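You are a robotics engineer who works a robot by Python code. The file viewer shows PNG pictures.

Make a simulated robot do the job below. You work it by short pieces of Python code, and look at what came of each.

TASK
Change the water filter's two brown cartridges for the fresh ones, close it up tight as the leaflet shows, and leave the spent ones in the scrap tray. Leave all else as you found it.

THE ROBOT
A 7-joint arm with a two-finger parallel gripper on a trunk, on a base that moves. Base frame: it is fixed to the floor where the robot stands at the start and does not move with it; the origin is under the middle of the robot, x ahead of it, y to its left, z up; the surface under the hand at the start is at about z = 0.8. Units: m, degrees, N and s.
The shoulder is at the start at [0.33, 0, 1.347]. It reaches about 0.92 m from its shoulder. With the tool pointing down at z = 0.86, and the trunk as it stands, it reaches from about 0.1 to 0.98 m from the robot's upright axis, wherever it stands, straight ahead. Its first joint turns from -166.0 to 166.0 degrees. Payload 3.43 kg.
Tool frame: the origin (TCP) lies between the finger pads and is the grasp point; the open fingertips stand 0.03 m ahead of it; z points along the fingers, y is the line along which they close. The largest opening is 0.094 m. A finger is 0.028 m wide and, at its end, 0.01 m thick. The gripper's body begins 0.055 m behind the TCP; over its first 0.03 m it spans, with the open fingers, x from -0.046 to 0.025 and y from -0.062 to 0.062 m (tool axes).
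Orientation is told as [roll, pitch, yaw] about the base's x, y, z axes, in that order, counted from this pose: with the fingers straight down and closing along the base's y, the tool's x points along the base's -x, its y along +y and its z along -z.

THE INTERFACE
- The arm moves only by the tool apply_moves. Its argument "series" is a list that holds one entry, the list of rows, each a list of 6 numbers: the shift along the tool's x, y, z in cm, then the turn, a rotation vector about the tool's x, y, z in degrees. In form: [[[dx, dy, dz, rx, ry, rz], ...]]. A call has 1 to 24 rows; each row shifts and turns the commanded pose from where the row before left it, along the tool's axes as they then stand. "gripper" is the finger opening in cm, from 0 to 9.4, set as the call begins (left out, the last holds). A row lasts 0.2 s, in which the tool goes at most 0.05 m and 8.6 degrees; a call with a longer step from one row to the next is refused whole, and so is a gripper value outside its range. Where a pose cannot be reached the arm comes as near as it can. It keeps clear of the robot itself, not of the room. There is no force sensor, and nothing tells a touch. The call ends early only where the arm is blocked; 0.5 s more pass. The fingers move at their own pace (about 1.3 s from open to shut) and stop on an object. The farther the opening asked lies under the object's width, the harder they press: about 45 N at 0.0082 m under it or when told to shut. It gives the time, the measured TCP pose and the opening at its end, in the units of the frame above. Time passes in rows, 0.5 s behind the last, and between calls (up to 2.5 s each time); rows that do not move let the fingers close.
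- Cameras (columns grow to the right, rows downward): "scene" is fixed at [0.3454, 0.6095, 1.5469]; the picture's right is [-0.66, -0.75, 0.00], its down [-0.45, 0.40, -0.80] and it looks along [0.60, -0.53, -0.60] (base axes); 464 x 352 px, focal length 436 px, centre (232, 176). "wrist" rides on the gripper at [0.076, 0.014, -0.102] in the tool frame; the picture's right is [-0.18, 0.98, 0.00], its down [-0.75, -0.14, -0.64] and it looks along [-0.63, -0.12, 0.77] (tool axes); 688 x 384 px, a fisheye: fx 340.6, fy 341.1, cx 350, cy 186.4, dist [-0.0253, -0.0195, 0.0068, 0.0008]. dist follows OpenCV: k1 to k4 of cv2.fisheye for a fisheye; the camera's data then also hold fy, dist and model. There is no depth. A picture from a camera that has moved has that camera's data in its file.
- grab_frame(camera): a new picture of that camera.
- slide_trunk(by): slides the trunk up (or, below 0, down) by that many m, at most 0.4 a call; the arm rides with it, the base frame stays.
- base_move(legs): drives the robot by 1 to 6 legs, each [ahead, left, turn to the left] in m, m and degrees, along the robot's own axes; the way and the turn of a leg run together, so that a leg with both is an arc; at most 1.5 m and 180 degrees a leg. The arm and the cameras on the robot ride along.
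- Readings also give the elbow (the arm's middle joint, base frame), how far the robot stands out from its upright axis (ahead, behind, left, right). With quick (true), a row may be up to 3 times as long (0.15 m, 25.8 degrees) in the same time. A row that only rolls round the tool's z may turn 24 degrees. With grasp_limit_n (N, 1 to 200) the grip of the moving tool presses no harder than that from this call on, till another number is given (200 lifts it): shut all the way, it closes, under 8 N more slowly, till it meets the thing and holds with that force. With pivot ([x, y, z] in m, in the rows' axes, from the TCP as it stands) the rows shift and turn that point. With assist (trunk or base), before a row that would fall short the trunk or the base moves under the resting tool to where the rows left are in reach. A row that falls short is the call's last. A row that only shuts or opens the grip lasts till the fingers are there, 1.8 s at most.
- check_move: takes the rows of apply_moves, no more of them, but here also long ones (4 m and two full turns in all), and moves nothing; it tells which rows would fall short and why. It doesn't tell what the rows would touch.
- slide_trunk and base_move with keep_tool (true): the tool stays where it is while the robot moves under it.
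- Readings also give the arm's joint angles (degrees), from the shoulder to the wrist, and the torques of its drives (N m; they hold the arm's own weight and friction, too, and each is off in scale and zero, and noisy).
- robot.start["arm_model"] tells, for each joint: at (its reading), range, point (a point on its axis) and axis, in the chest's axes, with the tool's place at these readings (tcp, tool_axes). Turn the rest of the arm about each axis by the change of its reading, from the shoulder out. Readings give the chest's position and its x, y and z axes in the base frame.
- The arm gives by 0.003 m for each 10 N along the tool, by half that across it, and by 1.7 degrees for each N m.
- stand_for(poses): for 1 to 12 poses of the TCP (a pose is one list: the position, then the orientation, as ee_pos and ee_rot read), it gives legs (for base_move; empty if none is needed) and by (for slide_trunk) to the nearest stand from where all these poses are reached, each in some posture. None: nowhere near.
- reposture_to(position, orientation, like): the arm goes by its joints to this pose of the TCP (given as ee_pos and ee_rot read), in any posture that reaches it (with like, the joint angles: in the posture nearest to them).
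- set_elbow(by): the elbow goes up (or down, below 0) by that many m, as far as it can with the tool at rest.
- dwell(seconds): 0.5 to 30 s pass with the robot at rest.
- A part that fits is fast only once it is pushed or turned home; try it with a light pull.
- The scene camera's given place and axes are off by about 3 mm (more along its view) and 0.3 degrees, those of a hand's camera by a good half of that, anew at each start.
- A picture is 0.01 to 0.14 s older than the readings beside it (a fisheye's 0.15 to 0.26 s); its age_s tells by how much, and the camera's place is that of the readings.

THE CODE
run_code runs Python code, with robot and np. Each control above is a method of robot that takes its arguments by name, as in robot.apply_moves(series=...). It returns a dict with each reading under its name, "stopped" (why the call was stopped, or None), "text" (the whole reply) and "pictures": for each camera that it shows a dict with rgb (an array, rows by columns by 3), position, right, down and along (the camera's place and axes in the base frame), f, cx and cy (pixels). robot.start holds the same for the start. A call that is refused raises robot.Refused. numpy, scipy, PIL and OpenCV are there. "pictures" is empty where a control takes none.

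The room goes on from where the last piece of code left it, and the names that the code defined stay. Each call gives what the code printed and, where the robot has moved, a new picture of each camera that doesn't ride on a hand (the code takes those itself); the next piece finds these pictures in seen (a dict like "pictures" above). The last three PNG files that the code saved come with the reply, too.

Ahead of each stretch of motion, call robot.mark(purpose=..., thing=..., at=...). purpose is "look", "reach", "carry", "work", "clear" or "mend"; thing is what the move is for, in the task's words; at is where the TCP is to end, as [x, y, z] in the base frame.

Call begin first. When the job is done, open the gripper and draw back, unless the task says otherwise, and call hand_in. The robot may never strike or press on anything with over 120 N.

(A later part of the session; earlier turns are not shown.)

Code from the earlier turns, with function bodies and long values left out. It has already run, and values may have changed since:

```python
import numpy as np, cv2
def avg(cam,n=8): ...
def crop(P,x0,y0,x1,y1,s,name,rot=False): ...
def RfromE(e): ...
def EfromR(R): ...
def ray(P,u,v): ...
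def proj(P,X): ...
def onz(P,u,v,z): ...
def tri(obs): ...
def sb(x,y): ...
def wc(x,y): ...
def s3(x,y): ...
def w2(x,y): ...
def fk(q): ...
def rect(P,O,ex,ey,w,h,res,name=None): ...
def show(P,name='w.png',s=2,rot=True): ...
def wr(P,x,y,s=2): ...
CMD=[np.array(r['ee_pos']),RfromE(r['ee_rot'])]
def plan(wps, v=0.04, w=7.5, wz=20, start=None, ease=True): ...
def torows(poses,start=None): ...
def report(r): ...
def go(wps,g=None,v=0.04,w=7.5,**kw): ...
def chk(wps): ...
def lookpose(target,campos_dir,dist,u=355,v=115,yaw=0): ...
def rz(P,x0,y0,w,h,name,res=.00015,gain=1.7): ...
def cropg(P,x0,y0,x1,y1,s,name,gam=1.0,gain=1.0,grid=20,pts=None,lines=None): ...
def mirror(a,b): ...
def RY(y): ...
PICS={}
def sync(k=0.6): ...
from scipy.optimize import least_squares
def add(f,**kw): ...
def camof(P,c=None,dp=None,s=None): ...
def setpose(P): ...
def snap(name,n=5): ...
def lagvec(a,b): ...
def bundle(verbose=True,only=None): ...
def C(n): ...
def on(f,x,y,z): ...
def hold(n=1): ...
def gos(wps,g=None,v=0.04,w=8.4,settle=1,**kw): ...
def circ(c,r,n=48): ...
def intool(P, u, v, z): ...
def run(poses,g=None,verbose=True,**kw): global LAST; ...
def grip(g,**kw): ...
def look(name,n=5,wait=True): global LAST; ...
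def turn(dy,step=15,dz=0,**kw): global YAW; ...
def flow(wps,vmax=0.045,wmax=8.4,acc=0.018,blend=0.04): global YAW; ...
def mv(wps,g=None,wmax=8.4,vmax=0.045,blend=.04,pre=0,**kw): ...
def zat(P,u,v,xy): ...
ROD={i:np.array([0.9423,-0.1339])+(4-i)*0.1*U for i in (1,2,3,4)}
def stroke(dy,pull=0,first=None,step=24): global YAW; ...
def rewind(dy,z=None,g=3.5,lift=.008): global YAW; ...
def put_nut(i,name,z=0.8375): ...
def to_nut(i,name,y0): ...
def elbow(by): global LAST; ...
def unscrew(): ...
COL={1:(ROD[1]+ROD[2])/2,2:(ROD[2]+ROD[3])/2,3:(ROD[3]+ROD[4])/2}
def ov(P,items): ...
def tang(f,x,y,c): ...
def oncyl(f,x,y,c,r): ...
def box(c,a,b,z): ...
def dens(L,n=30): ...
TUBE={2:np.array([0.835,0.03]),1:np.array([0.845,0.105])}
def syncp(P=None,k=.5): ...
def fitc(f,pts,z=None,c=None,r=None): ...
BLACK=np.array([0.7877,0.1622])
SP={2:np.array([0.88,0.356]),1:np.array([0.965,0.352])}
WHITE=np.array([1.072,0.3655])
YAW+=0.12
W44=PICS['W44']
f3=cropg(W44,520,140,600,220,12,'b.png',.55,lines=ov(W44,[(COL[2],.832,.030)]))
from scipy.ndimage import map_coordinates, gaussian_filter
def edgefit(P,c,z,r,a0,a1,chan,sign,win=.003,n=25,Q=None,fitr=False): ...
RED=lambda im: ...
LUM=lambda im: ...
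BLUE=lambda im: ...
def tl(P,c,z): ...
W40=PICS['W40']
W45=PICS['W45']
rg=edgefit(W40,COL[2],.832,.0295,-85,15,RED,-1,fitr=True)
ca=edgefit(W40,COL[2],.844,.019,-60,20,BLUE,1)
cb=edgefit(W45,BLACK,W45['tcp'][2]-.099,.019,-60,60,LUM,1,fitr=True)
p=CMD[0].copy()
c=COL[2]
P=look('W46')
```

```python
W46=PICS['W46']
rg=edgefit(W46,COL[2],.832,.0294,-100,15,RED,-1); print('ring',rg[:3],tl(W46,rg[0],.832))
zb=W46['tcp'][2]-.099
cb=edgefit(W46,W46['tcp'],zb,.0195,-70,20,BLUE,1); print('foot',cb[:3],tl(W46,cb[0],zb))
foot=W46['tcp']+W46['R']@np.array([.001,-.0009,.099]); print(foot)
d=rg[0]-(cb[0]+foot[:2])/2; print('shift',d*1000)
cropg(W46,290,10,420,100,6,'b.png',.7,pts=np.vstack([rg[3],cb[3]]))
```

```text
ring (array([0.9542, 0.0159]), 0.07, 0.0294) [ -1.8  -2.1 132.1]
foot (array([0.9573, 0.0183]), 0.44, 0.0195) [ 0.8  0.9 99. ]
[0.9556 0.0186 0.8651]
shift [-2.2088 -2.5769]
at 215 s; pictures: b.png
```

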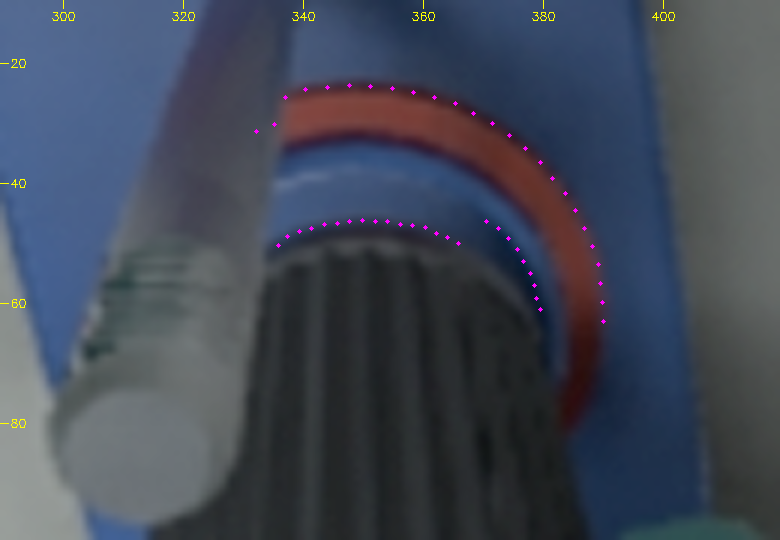

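```python
print('spigot r',tang(f3,440,665,COL[2]),tang(f3,590,575,COL[2]),'z',oncyl(f3,440,548,COL[2],.0075),oncyl(f3,525,660,COL[2],.0075))
CMD[0]=CMD[0]+[.0017,.0009,.0002]
t=CMD[0][:2]+[-.0013,-.0023]
mv([([*t,0.961],None,.004),([*t,0.951],None,.004)])
P=look('W47'); f=cropg(P,280,0,430,150,6,'a.png',.6)
rg=edgefit(P,COL[2],.832,.0294,-100,15,RED,-1); print('ring',rg[:3],tl(P,rg[0],.832))
```

```text
spigot r (-7.8, np.float64(0.8467)) (6.8, np.float64(0.8487)) z 0.8426 0.8569
t 215.8 pos [0.9543, 0.0141, 0.9515] rot [0.1, 0.1, -94.2] gap 0.0391 err mm [-0.1 -0.1  0.5] deg [ 0.1 -0.1  0.3] stop None
   q [-56.7, 66.9, 103.5, 108.8, -63.7, -85.7, 38.3] tq [-1.11, 16.89, -8.79, 4.68, -1.05, 0.06, 0.04]
   rows 4 elbow [0.7952, 0.3025, 1.197] chest z 1.3507
W47 tcp [0.9554 0.0147 0.9512] [  0.06   0.07 -94.1 ] -cmd [1.  0.5 0.2]
ring (array([0.9544, 0.016 ]), 0.07, 0.0294) [  1.   -1.2 119.2]
at 216 s; pictures: scene, a.png
```

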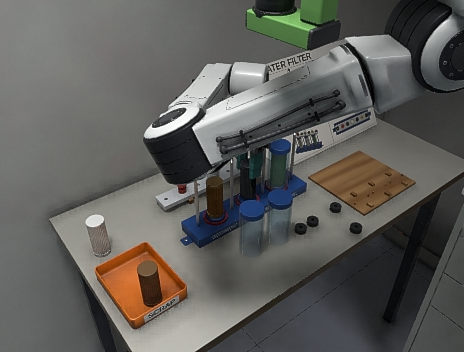

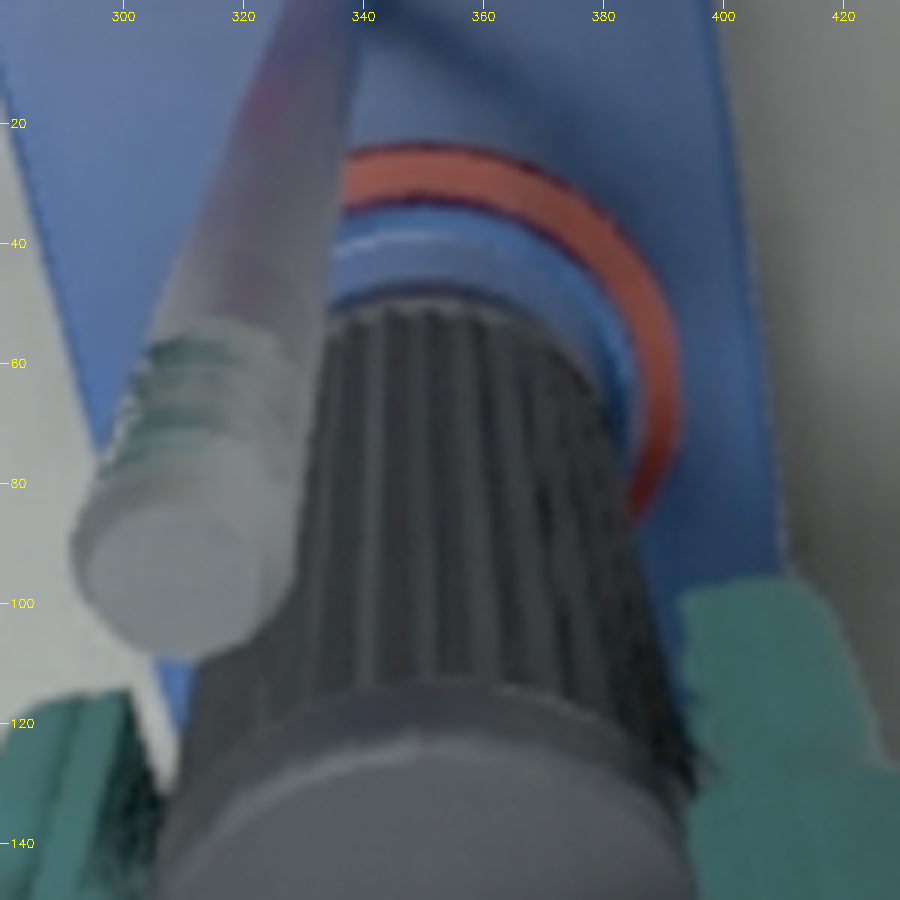

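```python
mv([([*t,0.940],None,.004)])
P=look('W48'); f=cropg(P,240,0,470,250,3,'a.png',.6,lines=ov(P,[(COL[2],.938,.019)]))
```

```text
t 217.1 pos [0.9546, 0.0132, 0.9436] rot [0.1, 0.0, -94.1] gap 0.0391 err mm [ 0.2 -1.   3.6] deg [-0.  -0.1  0.4] stop None
   q [-56.8, 66.2, 104.2, 108.2, -62.9, -85.0, 38.7] tq [-0.9, 14.79, -6.26, 3.48, -0.18, 0.36, 0.01]
   rows 3 elbow [0.7939, 0.3015, 1.1935] chest z 1.351
W48 tcp [0.9542 0.0128 0.9431] [  0.19  -0.07 -94.05] -cmd [-0.2 -1.4  3.1]
at 218 s; pictures: scene, a.png
```

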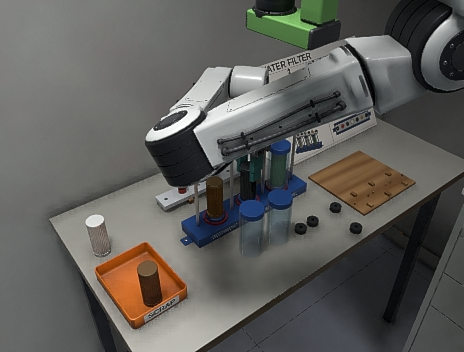

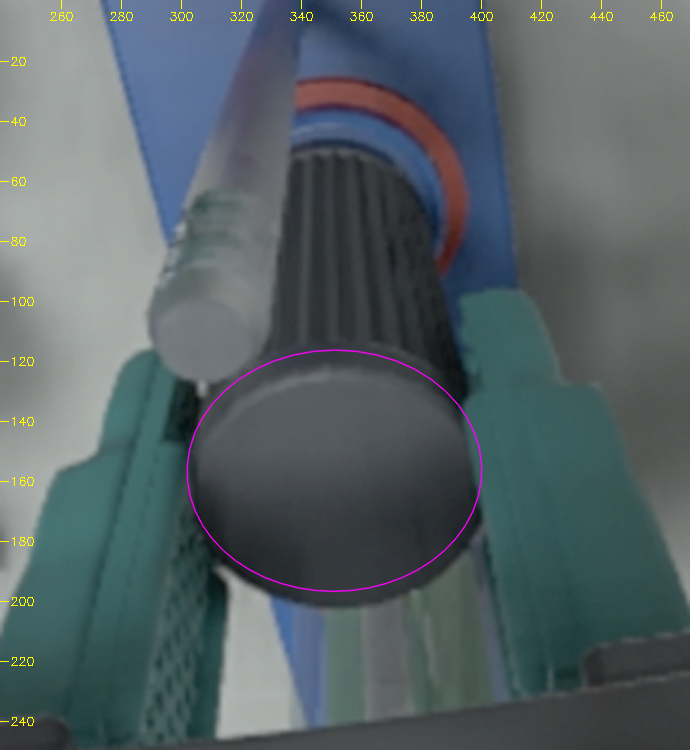

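```python
robot.mark(purpose='clear',thing='fresh black cartridge',at=[*t,1.04])
grip(5.6)
P=snap('W49'); f=cropg(P,240,0,470,250,3,'b.png',.6,lines=ov(P,[(COL[2],.938,.019),(ROD[2],.9905,.003)]))
c=COL[1]
robot.mark(purpose='reach',thing='left brown cartridge',at=[*c,0.944])
mv([([*t,1.05],None),([*c,1.05],None),([*c,0.944],None,.025)],blend=.025)
robot.mark(purpose='carry',thing='left brown cartridge',at=[*SP[1],0.904])
grip(0)
P=snap('W50'); f=cropg(P,240,0,470,250,3,'a.png',.7,lines=ov(P,[(c,.938,.019),(ROD[1],.9905,.003)]))
```

```text
t 218.4 pos [0.9538, 0.0135, 0.9404] rot [0.1, 0.0, -94.1] gap 0.0564 err mm [-0.6 -0.7  0.4] deg [-0.  -0.1  0.4] stop None
   q [-56.9, 66.0, 104.4, 107.9, -62.6, -84.7, 38.8] tq [-0.69, 17.23, -8.79, 4.96, -0.92, -0.14, -0.02]
W49 tcp [0.955  0.014  0.9407] [  0.17  -0.09 -94.14] -cmd [ 0.5 -0.2  0.7]
t 220.9 pos [0.9634, 0.1136, 0.944] rot [0.1, 0.0, -94.2] gap 0.0564 err mm [ 1.6 -1.7  0. ] deg [-0.  -0.1  0.3] stop None
   q [-69.7, 68.6, 104.2, 105.7, -65.4, -83.0, 54.0] tq [-0.26, 18.11, -9.01, 4.15, -0.94, 0.05, 0.0]
   rows 10 elbow [0.7325, 0.346, 1.205] chest z 1.348
t 222.6 pos [0.9634, 0.1132, 0.944] rot [0.1, 0.0, -94.2] gap 0.0373 err mm [ 1.6 -2.1  0. ] deg [-0.  -0.1  0.3] stop None
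   q [-69.6, 68.6, 104.2, 105.6, -65.4, -83.0, 54.1] tq [-0.77, 17.08, -8.84, 4.33, -0.75, 0.06, -0.03]
W50 tcp [0.9629 0.1145 0.9452] [ -0.    -0.16 -94.16] -cmd [ 1.1 -0.8  1.2]
at 223 s; pictures: scene, b.png, a.png
```

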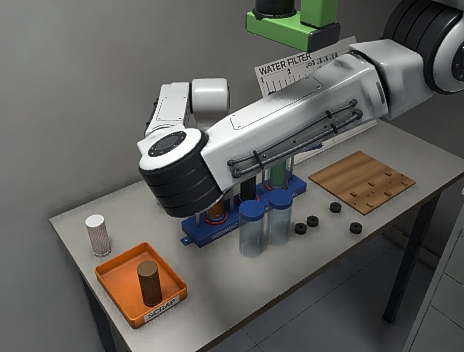

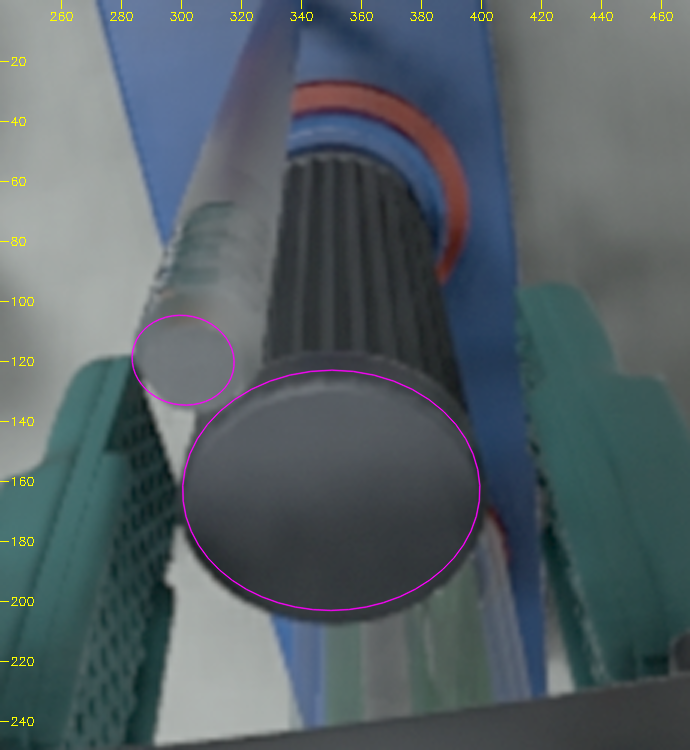

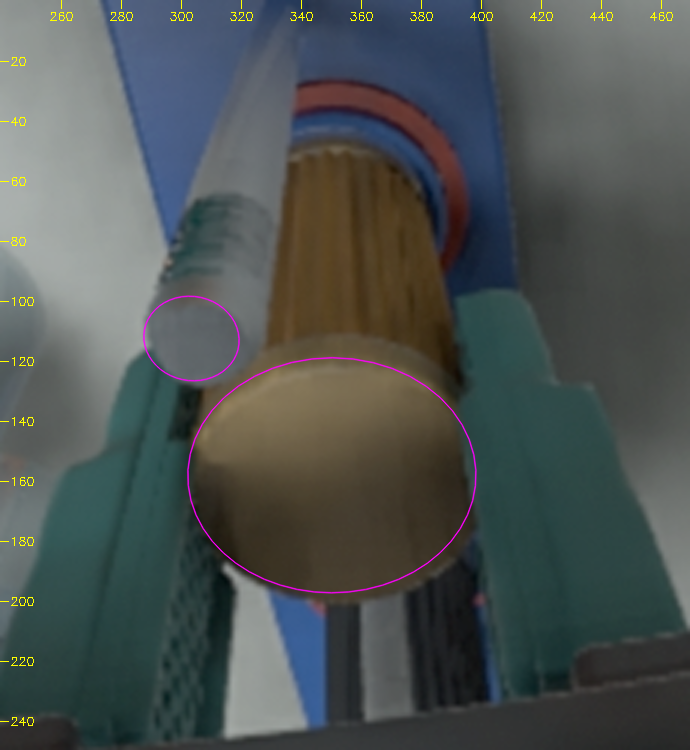

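```python
CMD[0]=CMD[0]+[.0008,-.001,.0003]
p=CMD[0].copy(); s=SP[1]
mv([(p+[0,0,.025],None,.010),([p[0],p[1],1.125],None,.04),([s[0],0.30,1.125],None),([*s,1.04],None),([*s,0.93],None),([*s,0.9035],None,.010)],blend=.03)
robot.mark(purpose='clear',thing='left brown cartridge',at=[*s,0.96])
grip(6.0)
P=snap('W51'); show(P)
f=cropg(P,500,40,688,260,4,'a.png',.8,lines=ov(P,[(WHITE,.894,.019),(WHITE,.8,.019)]))
```

```text
t 226.5 pos [0.9635, 0.3531, 0.903] rot [0.1, 0.0, -94.2] gap 0.0373 err mm [-1.5  1.1 -0.5] deg [-0.  -0.1  0.3] stop None
   q [-85.7, 64.4, 97.2, 78.9, -65.9, -78.8, 97.0] tq [-0.19, 19.3, -8.33, 3.35, -0.44, 0.37, -0.02]
   rows 18 elbow [0.6438, 0.3676, 1.1875] chest z 1.3522
t 227.5 pos [0.9636, 0.352, 0.9024] rot [0.1, -0.2, -94.3] gap 0.0594 err mm [-1.4  0.  -1.1] deg [-0.2 -0.1  0.2] stop None
   q [-85.7, 64.3, 97.4, 78.8, -65.7, -78.6, 97.1] tq [-0.35, 21.32, -8.75, 4.0, -0.9, -0.09, -0.05]
W51 tcp [0.9647 0.3527 0.9009] [ -0.02   0.01 -94.19] -cmd [-0.3  0.7 -2.6]
at 227 s; pictures: scene, w.png, a.png
```

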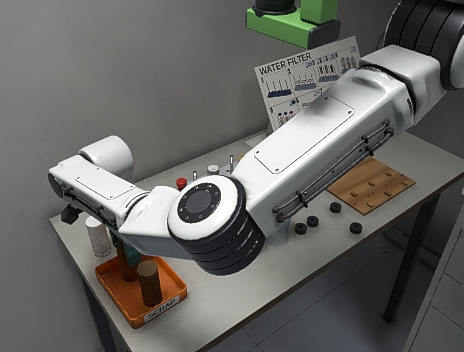

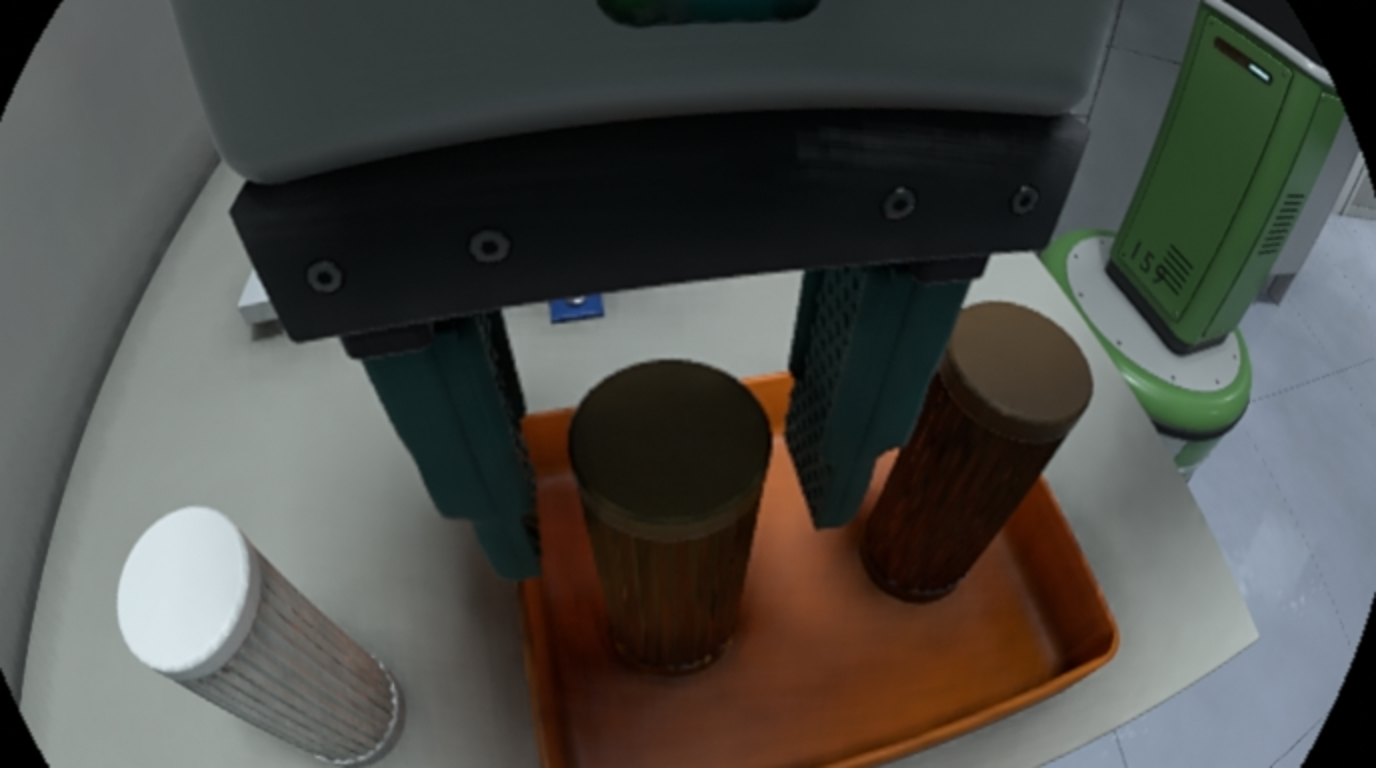

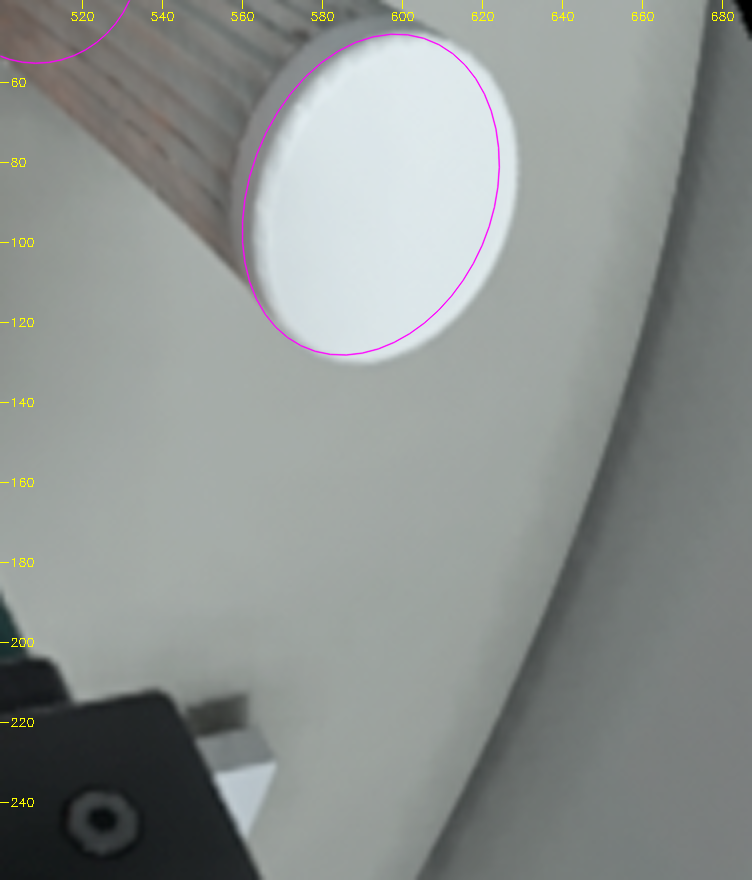

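```python
syncp(PICS['W51'],.6); WHITE=np.array([1.073,0.365])
p=CMD[0].copy()
robot.mark(purpose='reach',thing='fresh white cartridge',at=[*WHITE,0.900])
mv([([p[0],p[1],0.965],None),([*WHITE,0.965],None),([*WHITE,0.900],None,.022)],blend=.02)
P=look('W52'); f=cropg(P,240,0,470,250,4,'a.png',.8,lines=ov(P,[(WHITE,.894,.019),(WHITE,.8,.0195)]))
cb=edgefit(P,WHITE,.8,.0195,-60,60,LUM,1); print('white',cb[:3],tl(P,cb[0],.8))
```

```text
t 229.6 pos [1.072, 0.3652, 0.8993] rot [0.1, -0.2, -94.3] gap 0.0594 err mm [-1.   0.2 -0.7] deg [-0.2 -0.1  0.2] stop None
   q [-65.2, 65.8, 89.5, 51.1, -70.5, -75.5, 105.9] tq [-1.37, 25.41, -7.43, 4.11, -0.81, -0.07, -0.16]
   rows 8 elbow [0.755, 0.3312, 1.2028] chest z 1.3513
W52 tcp [1.0729 0.3664 0.8996] [  0.11  -0.08 -94.13] -cmd [-0.1  1.4 -0.4]
white (array([1.0725, 0.3685]), 0.66, 0.0195) [ 2.2 -0.8 99.6]
at 230 s; pictures: scene, a.png
```

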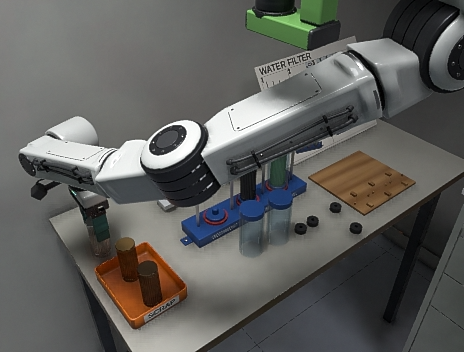

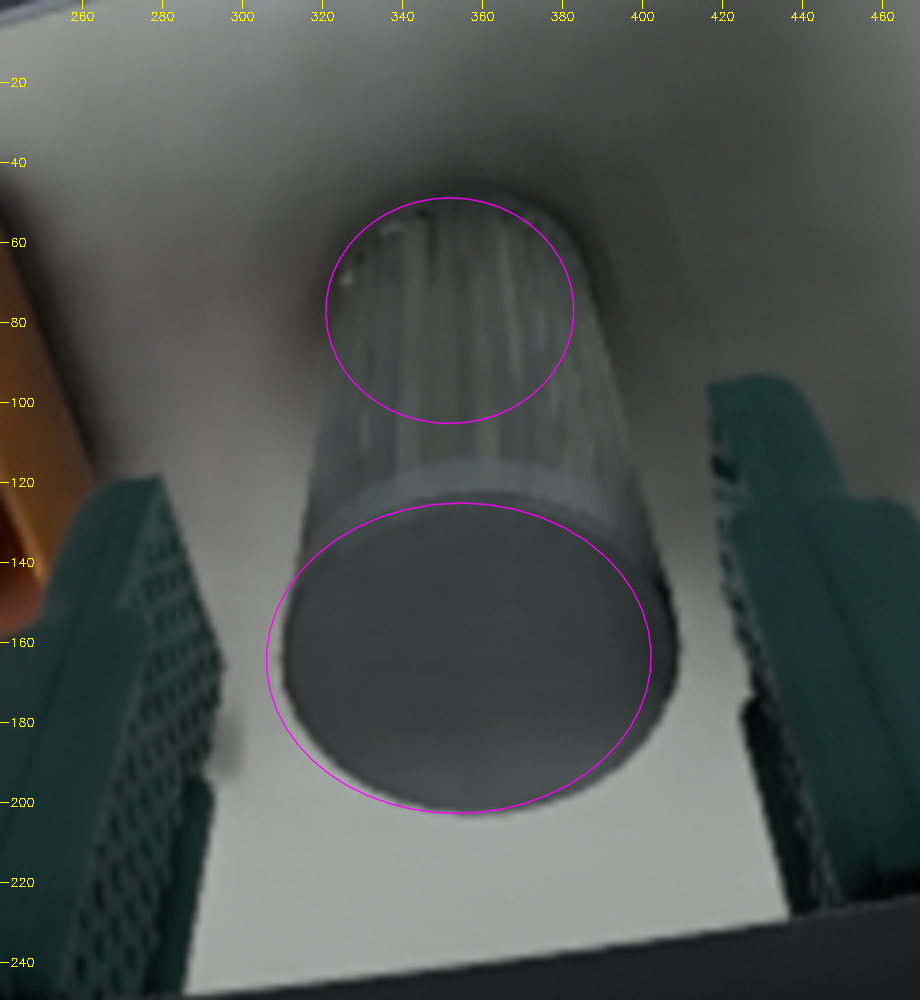

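```python
robot.mark(purpose='carry',thing='fresh white cartridge',at=[*COL[1],0.944])
q=CMD[0]+[.0025,0,0]
go([(q,None),(q,None)],g=0)
P=snap('W53'); f=cropg(P,240,0,470,250,3,'b.png',.8)
p=CMD[0].copy(); c=COL[1]+[-.0008,-.0008]
mv([([p[0],p[1],1.06],None),([1.04,0.28,1.125],None),([*c,1.125],None),([*c,1.0],None),([*c,0.963],None,.018)],blend=.035)
P=look('W54'); f=cropg(P,280,0,430,220,5,'a.png',.7,lines=ov(P,[(COL[1],.832,.0295),(ROD[1],.9905,.003)]))
rg=edgefit(P,COL[1],.832,.0294,-100,15,RED,-1); print('ring',rg[:3],tl(P,rg[0],.832))
zb=P['tcp'][2]-.099
cb=edgefit(P,P['tcp'],zb,.0195,-70,20,BLUE,1); print('foot',cb[:3],tl(P,cb[0],zb))
cropg(P,290,10,420,100,6,'c.png',.7,pts=np.vstack([rg[3],cb[3]]))
```

```text
t 231.5 pos [1.0744, 0.365, 0.8994] rot [0.0, -0.1, -94.4] gap 0.0385 err mm [-1.1  0.  -0.6] deg [-0.1  0.   0.1] stop None
   q [-64.5, 65.8, 89.2, 50.2, -70.6, -75.5, 106.3] tq [-0.13, 25.92, -7.8, 3.89, -1.04, -0.11, 0.02]
W53 tcp [1.0748 0.366  0.9007] [ -0.06  -0.17 -94.23] -cmd [-0.7  1.   0.7]
t 235.3 pos [0.9609, 0.1153, 0.961] rot [0.0, -0.1, -94.4] gap 0.0385 err mm [-0.1  0.8 -2. ] deg [-0.1  0.   0.1] stop None
   q [-71.0, 66.2, 100.5, 107.2, -64.3, -87.7, 55.4] tq [-1.04, 17.95, -9.3, 5.17, -0.97, -0.19, -0.09]
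   rows 16 elbow [0.7251, 0.3487, 1.1979] chest z 1.3517
W54 tcp [0.9618 0.1158 0.9616] [  0.02  -0.15 -94.18] -cmd [ 0.8  1.2 -1.4]
ring (array([0.9627, 0.1155]), 0.1, 0.0294) [  0.2   0.8 129.6]
foot (array([0.9624, 0.1157]), 0.14, 0.0195) [ 0.2  0.5 99. ]
at 236 s; pictures: scene, b.png, a.png, c.png
```

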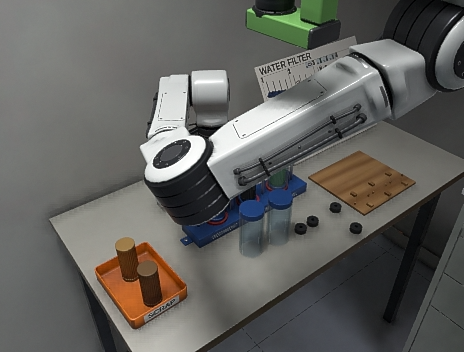

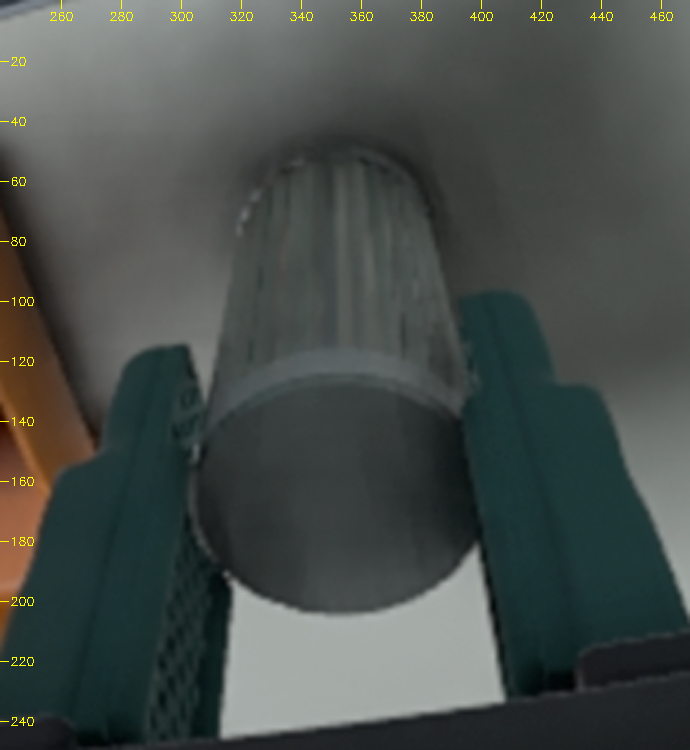

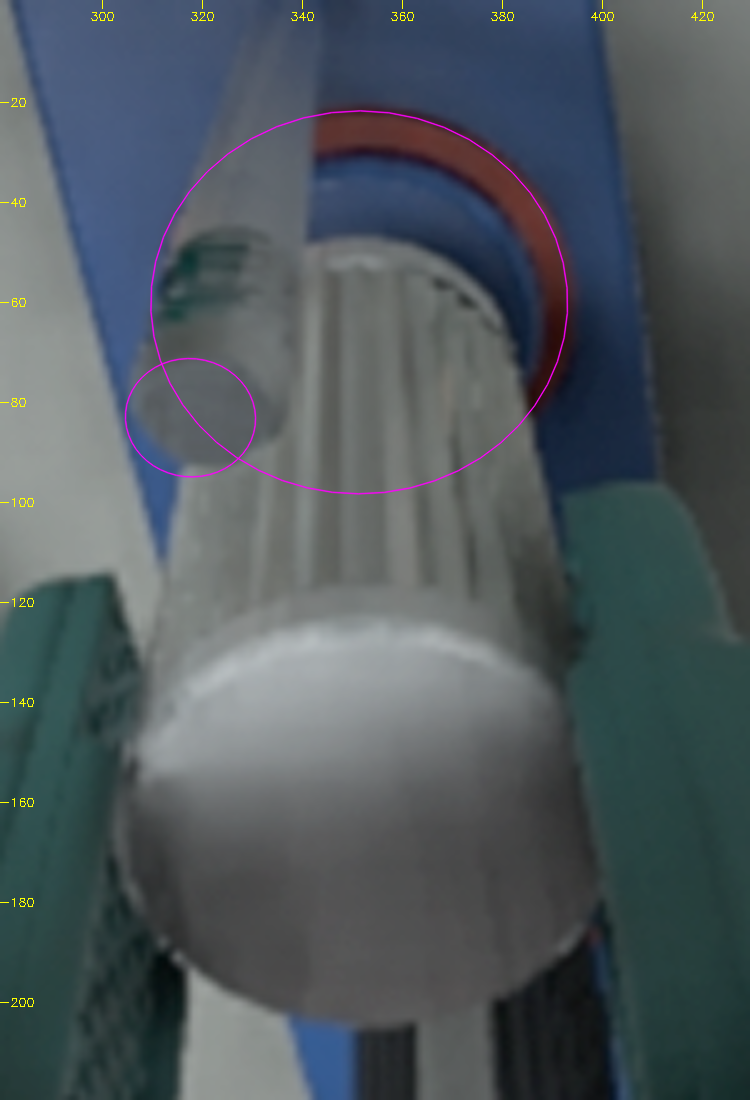

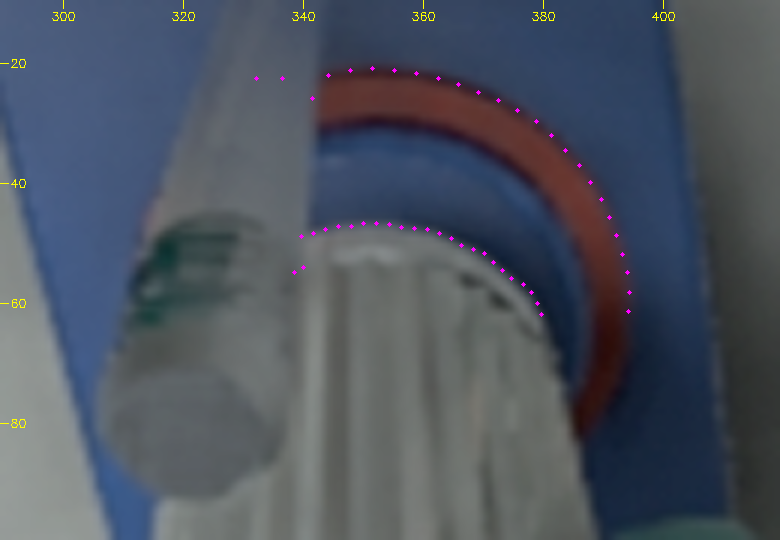

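```python
CMD[0]=CMD[0]+[0.0003,0.0007,-.0014]
t=CMD[0][:2]+[.0005,0]
r=mv([([*t,0.951],None,.004)])
if r['ee_pos'][2]-0.951<0.003:
    mv([([*t,0.9405],None,.004)])
P=snap('W55'); f=cropg(P,240,0,470,250,3,'a.png',.7,lines=ov(P,[(COL[1],.938,.019),(ROD[1],.9905,.003)]))
```

```text
t 236.9 pos [0.9611, 0.1168, 0.9513] rot [0.1, -0.2, -94.3] gap 0.0385 err mm [-0.7  1.6  0.3] deg [-0.2 -0.1  0.2] stop None
   q [-71.3, 65.4, 101.3, 106.5, -63.3, -86.8, 56.0] tq [-1.33, 16.71, -8.1, 5.35, -1.0, -0.26, -0.03]
   rows 3 elbow [0.7213, 0.3442, 1.1918] chest z 1.3517
t 237.8 pos [0.9612, 0.1154, 0.9433] rot [0.1, 0.1, -94.4] gap 0.0385 err mm [-0.6  0.2  2.8] deg [ 0.1 -0.1  0.1] stop None
   q [-71.2, 64.8, 102.0, 105.7, -62.4, -86.1, 56.2] tq [0.15, 15.42, -7.47, 4.66, -1.05, -0.14, 0.04]
   rows 3 elbow [0.722, 0.3411, 1.1853] chest z 1.3518
W55 tcp [0.9615 0.1156 0.9431] [  0.18  -0.12 -94.24] -cmd [-0.3  0.4  2.6]
at 238 s; pictures: scene, a.png
```

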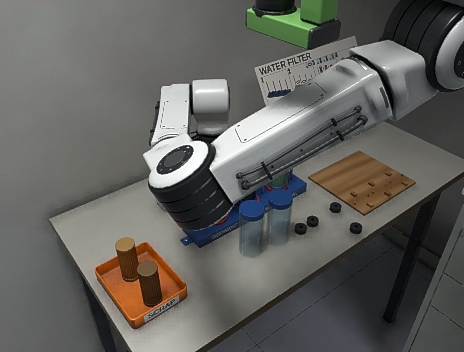

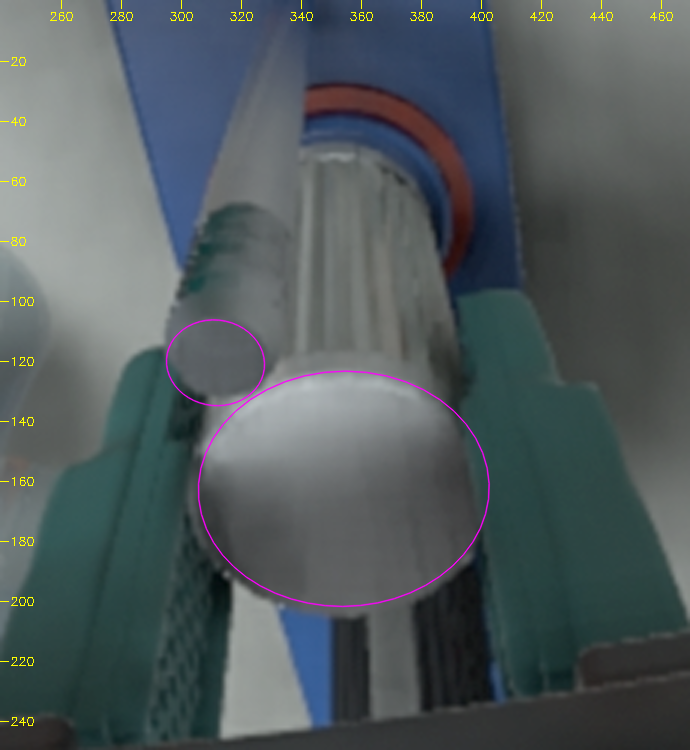

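```python
robot.mark(purpose='clear',thing='fresh white cartridge',at=[*t,1.04])
grip(7.2)
S=avg('scene',6); S['name']='S'; cropg(S,200,160,380,280,6,'b.png',.8,lines=ov(S,[(TUBE[1],.929,.027),(TUBE[2],.929,.027)]))
```

```text
t 239.0 pos [0.9598, 0.1131, 0.9419] rot [0.1, 0.0, -94.4] gap 0.0724 err mm [-2.  -2.1  1.4] deg [-0.  -0.1  0.1] stop None
   q [-71.2, 64.6, 102.1, 105.7, -62.3, -86.1, 56.1] tq [-0.51, 16.92, -9.06, 4.67, -0.9, -0.09, -0.03]
at 239 s; pictures: scene, b.png
```

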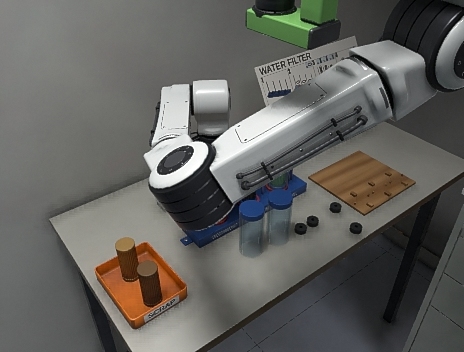

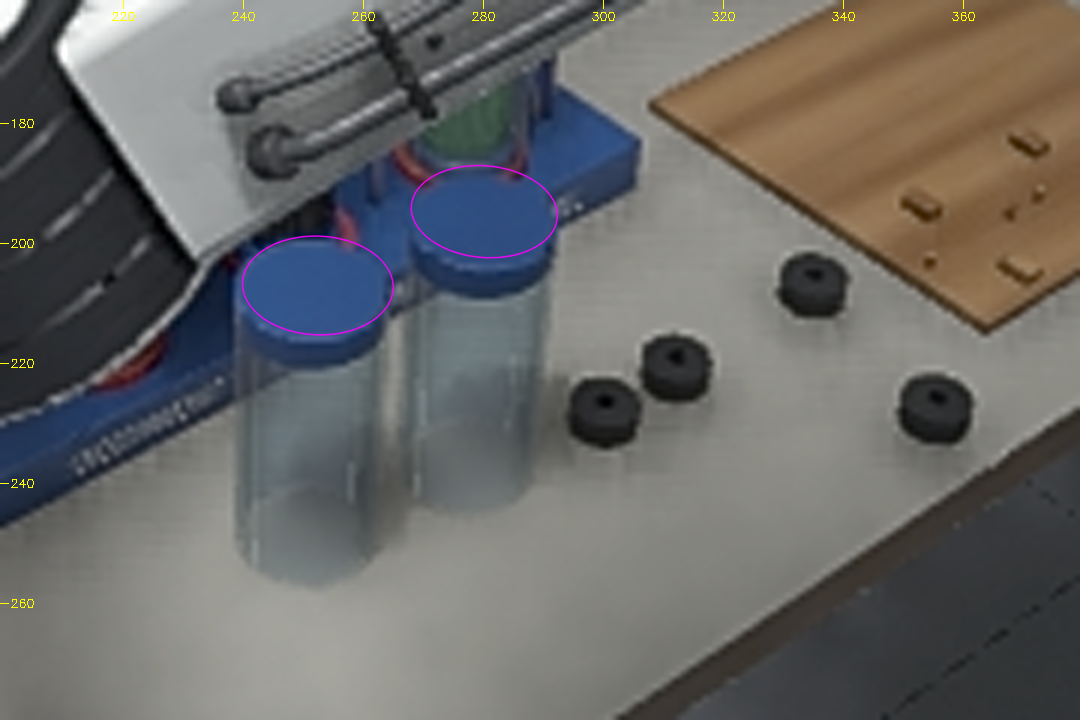

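```python
p=CMD[0].copy(); s=TUBE[1]+[.0015,.0005]
robot.mark(purpose='reach',thing='left tube with its cap',at=[*s,0.916])
mv([([p[0],p[1],1.02],None),([s[0]+.01,s[1],1.01],None),([*s,0.97],None),([*s,0.916],None,.022)],blend=.025)
P=look('W56'); f=cropg(P,240,0,470,250,3,'a.png',.7)
cropg(PICS['W38'],240,0,470,250,3,'b.png',.7)
```

```text
t 241.2 pos [0.8467, 0.105, 0.9181] rot [0.0, 0.0, -94.4] gap 0.0724 err mm [-0.2  0.1  2.1] deg [0.  0.  0.1] stop None
   q [-85.3, 63.7, 115.7, 123.0, -54.2, -85.1, 49.0] tq [-1.2, 14.57, -7.33, 5.85, -0.92, -0.11, -0.11]
   rows 8 elbow [0.6427, 0.3614, 1.1754] chest z 1.3519
W56 tcp [0.8469 0.1053 0.9186] [  0.02  -0.06 -94.26] -cmd [-0.   0.4  2.6]
at 242 s; pictures: scene, a.png, b.png
```

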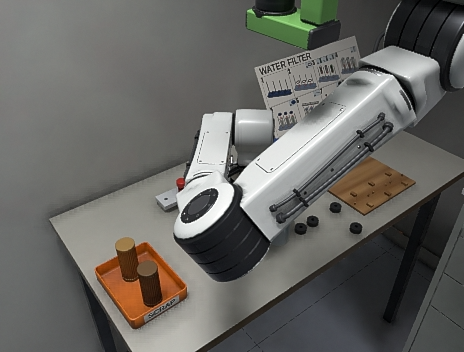

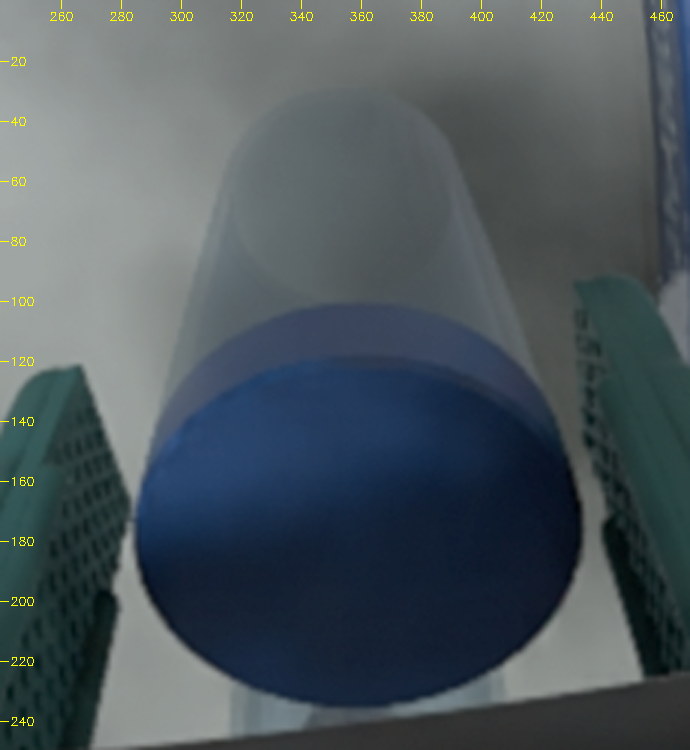

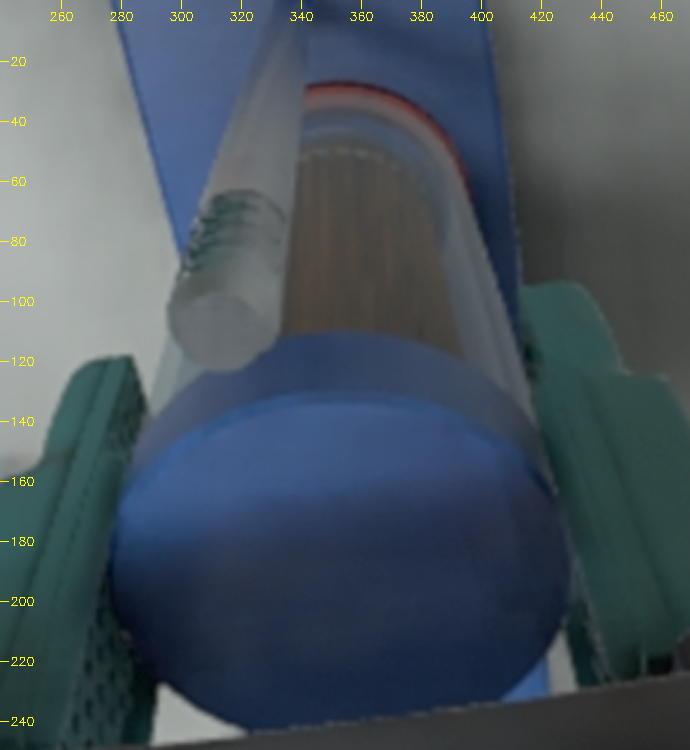

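```python
CMD[0]=CMD[0]+[0,.0002,.0022]
robot.mark(purpose='carry',thing='left tube with its cap',at=[*COL[1],0.948])
q=np.r_[CMD[0][:2]+[.0022,.0013],0.916]
go([(q,None),(q,None)],g=0)
P=snap('W57'); f=cropg(P,240,0,470,250,3,'b.png',.7)
cb=edgefit(P,P['tcp'],.8,.028,-70,70,LUM,1); print('foot',cb[:3],tl(P,cb[0],.8))
p=CMD[0].copy(); c=COL[1]
mv([([p[0],p[1],1.085],None),([*c,1.085],None,.035),([*c,1.06],None,.02)],blend=.02)
P=look('W58'); f=cropg(P,260,0,450,250,4,'a.png',.7,lines=ov(P,[(COL[1],.938,.019),(ROD[1],.9905,.003),(ROD[2],.9905,.003)]))
```

```text
t 242.9 pos [0.8484, 0.1061, 0.9156] rot [0.0, 0.0, -94.4] gap 0.0564 err mm [-0.7 -0.3 -0.4] deg [0.  0.  0.1] stop None
   q [-85.2, 63.6, 115.7, 122.2, -54.2, -84.6, 49.5] tq [-0.44, 14.09, -7.07, 5.17, -0.87, -0.19, -0.14]
W57 tcp [0.8499 0.1062 0.9149] [  0.01  -0.18 -94.32] -cmd [ 0.8 -0.3 -1.1]
foot (array([0.8543, 0.1056]), 1.31, 0.028) [  0.1   4.3 114.9]
t 245.3 pos [0.9615, 0.1151, 1.06] rot [0.0, 0.0, -94.4] gap 0.056 err mm [-0.3 -0.2  0. ] deg [0.  0.  0.1] stop None
   q [-69.3, 76.3, 93.5, 113.0, -76.1, -92.1, 50.5] tq [-0.93, 18.96, -9.27, 3.65, -1.01, -0.06, -0.12]
   rows 9 elbow [0.7477, 0.3645, 1.2595] chest z 1.3515
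W58 tcp [0.9617 0.1142 1.0598] [  0.01  -0.15 -94.26] -cmd [-0.1 -1.2 -0.2]
at 246 s; pictures: scene, b.png, a.png
```

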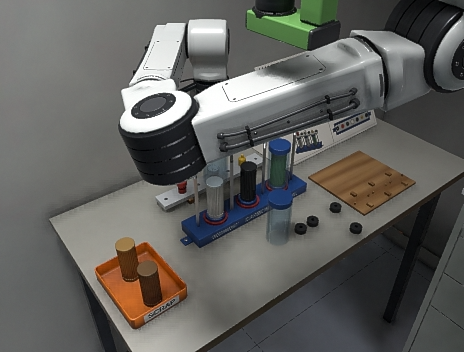

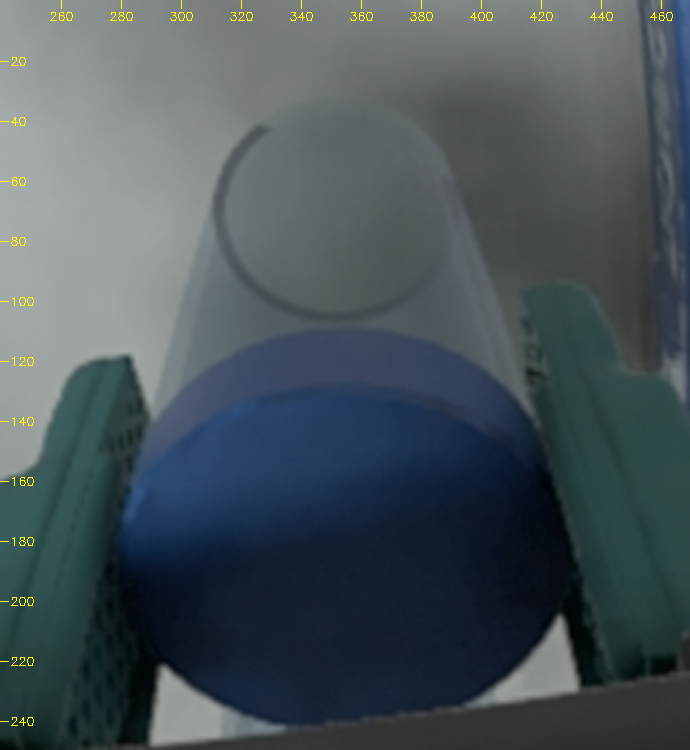

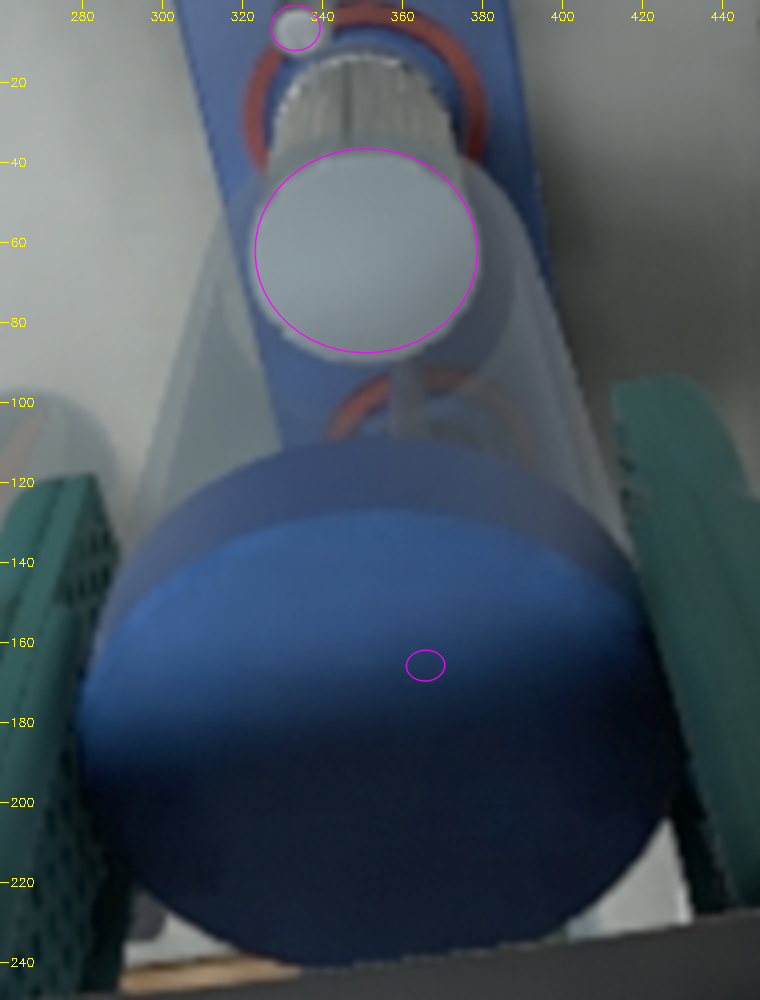

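```python
W57=PICS['W57']; g=lambda x,y:(W57,240+(x+.5)/3-.5,(y+.5)/3-.5)
ft_=fitc(g,[(212,205),(224,158),(255,126),(228,262),(272,305),(335,322),(395,305),(345,97),(410,118),(450,170)],z=W57['tcp'][2]-.1155); print(ft_,tl(W57,ft_[0],ft_[1]))
mv([([*c,0.968],None,.022)])
P=look('W59'); f=cropg(P,280,0,430,150,6,'a.png',.7,lines=ov(P,[(COL[1],.832,.0294),(ROD[1],.9905,.003)]))
rg=edgefit(P,COL[1],.832,.0294,-100,15,RED,-1); print('ring',rg[:3],tl(P,rg[0],.832))
```

```text
(array([0.8493, 0.1039]), np.float64(0.7994), np.float64(0.0275), np.float64(0.25)) [ -2.   -0.4 115.5]
t 247.3 pos [0.9611, 0.1153, 0.9669] rot [0.0, 0.0, -94.4] gap 0.056 err mm [-0.7 -0.  -1.1] deg [0.  0.  0.1] stop None
   q [-70.2, 69.0, 101.7, 107.7, -66.5, -85.8, 53.9] tq [-0.89, 18.2, -9.73, 4.52, -0.99, -0.19, -0.08]
   rows 5 elbow [0.7334, 0.35, 1.2136] chest z 1.3515
W59 tcp [0.9621 0.1142 0.9684] [  0.04  -0.28 -94.19] -cmd [ 0.3 -1.1  0.4]
ring (array([0.9625, 0.1139]), 0.09, 0.0294) [  0.3   0.4 136.4]
at 248 s; pictures: scene, a.png
```

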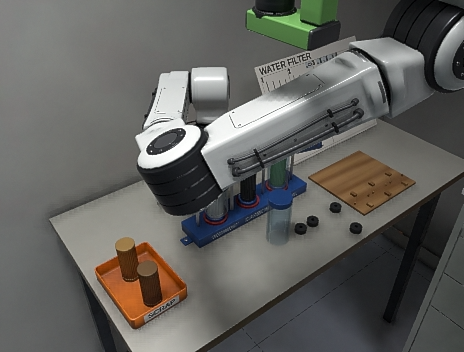

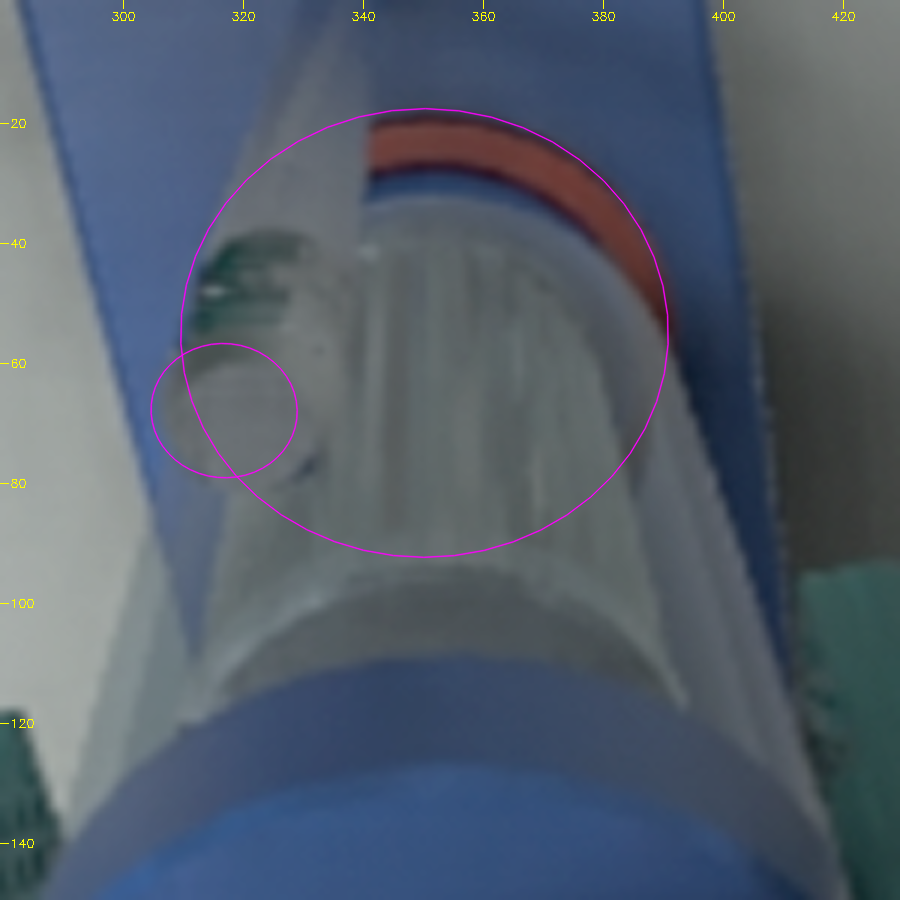

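```python
W59=PICS['W59']; GRN=lambda im:im[...,1]
zb=W59['tcp'][2]-.1158
cb=edgefit(W59,W59['tcp'],zb,.028,-85,15,GRN,-1,win=.0035); print('foot',cb[:3],tl(W59,cb[0],zb))
cropg(W59,290,10,420,100,6,'a.png',.7,pts=np.vstack([cb[3]]))
W36=PICS['W36']; zb=W36['tcp'][2]-.1158
cb=edgefit(W36,W36['tcp'],zb,.028,-85,15,GRN,-1,win=.003); print('foot36',cb[:3],tl(W36,cb[0],zb))
rg=edgefit(W36,COL[2],.832,.0294,-100,15,RED,-1); print('ring36',rg[:3],tl(W36,rg[0],.832))
cropg(W36,290,10,420,100,6,'b.png',.7,pts=np.vstack([cb[3],rg[3]]))
for n,k in (('W35',2),('W38',1)):
    rg=edgefit(PICS[n],COL[k],.832,.0294,-100,15,RED,-1); print(n,rg[:3],tl(PICS[n],rg[0],.832))
```

```text
foot (array([0.9612, 0.1122]), 0.46, 0.028) [ -1.5  -0.8 115.8]
foot36 (array([0.9527, 0.0155]), 0.23, 0.028) [ -0.5   0.2 115.8]
ring36 (array([0.953 , 0.0161]), 0.11, 0.0294) [  0.1   0.5 121.3]
W35 (array([0.9541, 0.0145]), 0.12, 0.0294) [  0.5   0.9 115.5]
W38 (array([0.9626, 0.1142]), 0.16, 0.0294) [ -1.1   0.9 115.8]
at 248 s; pictures: a.png, b.png
```

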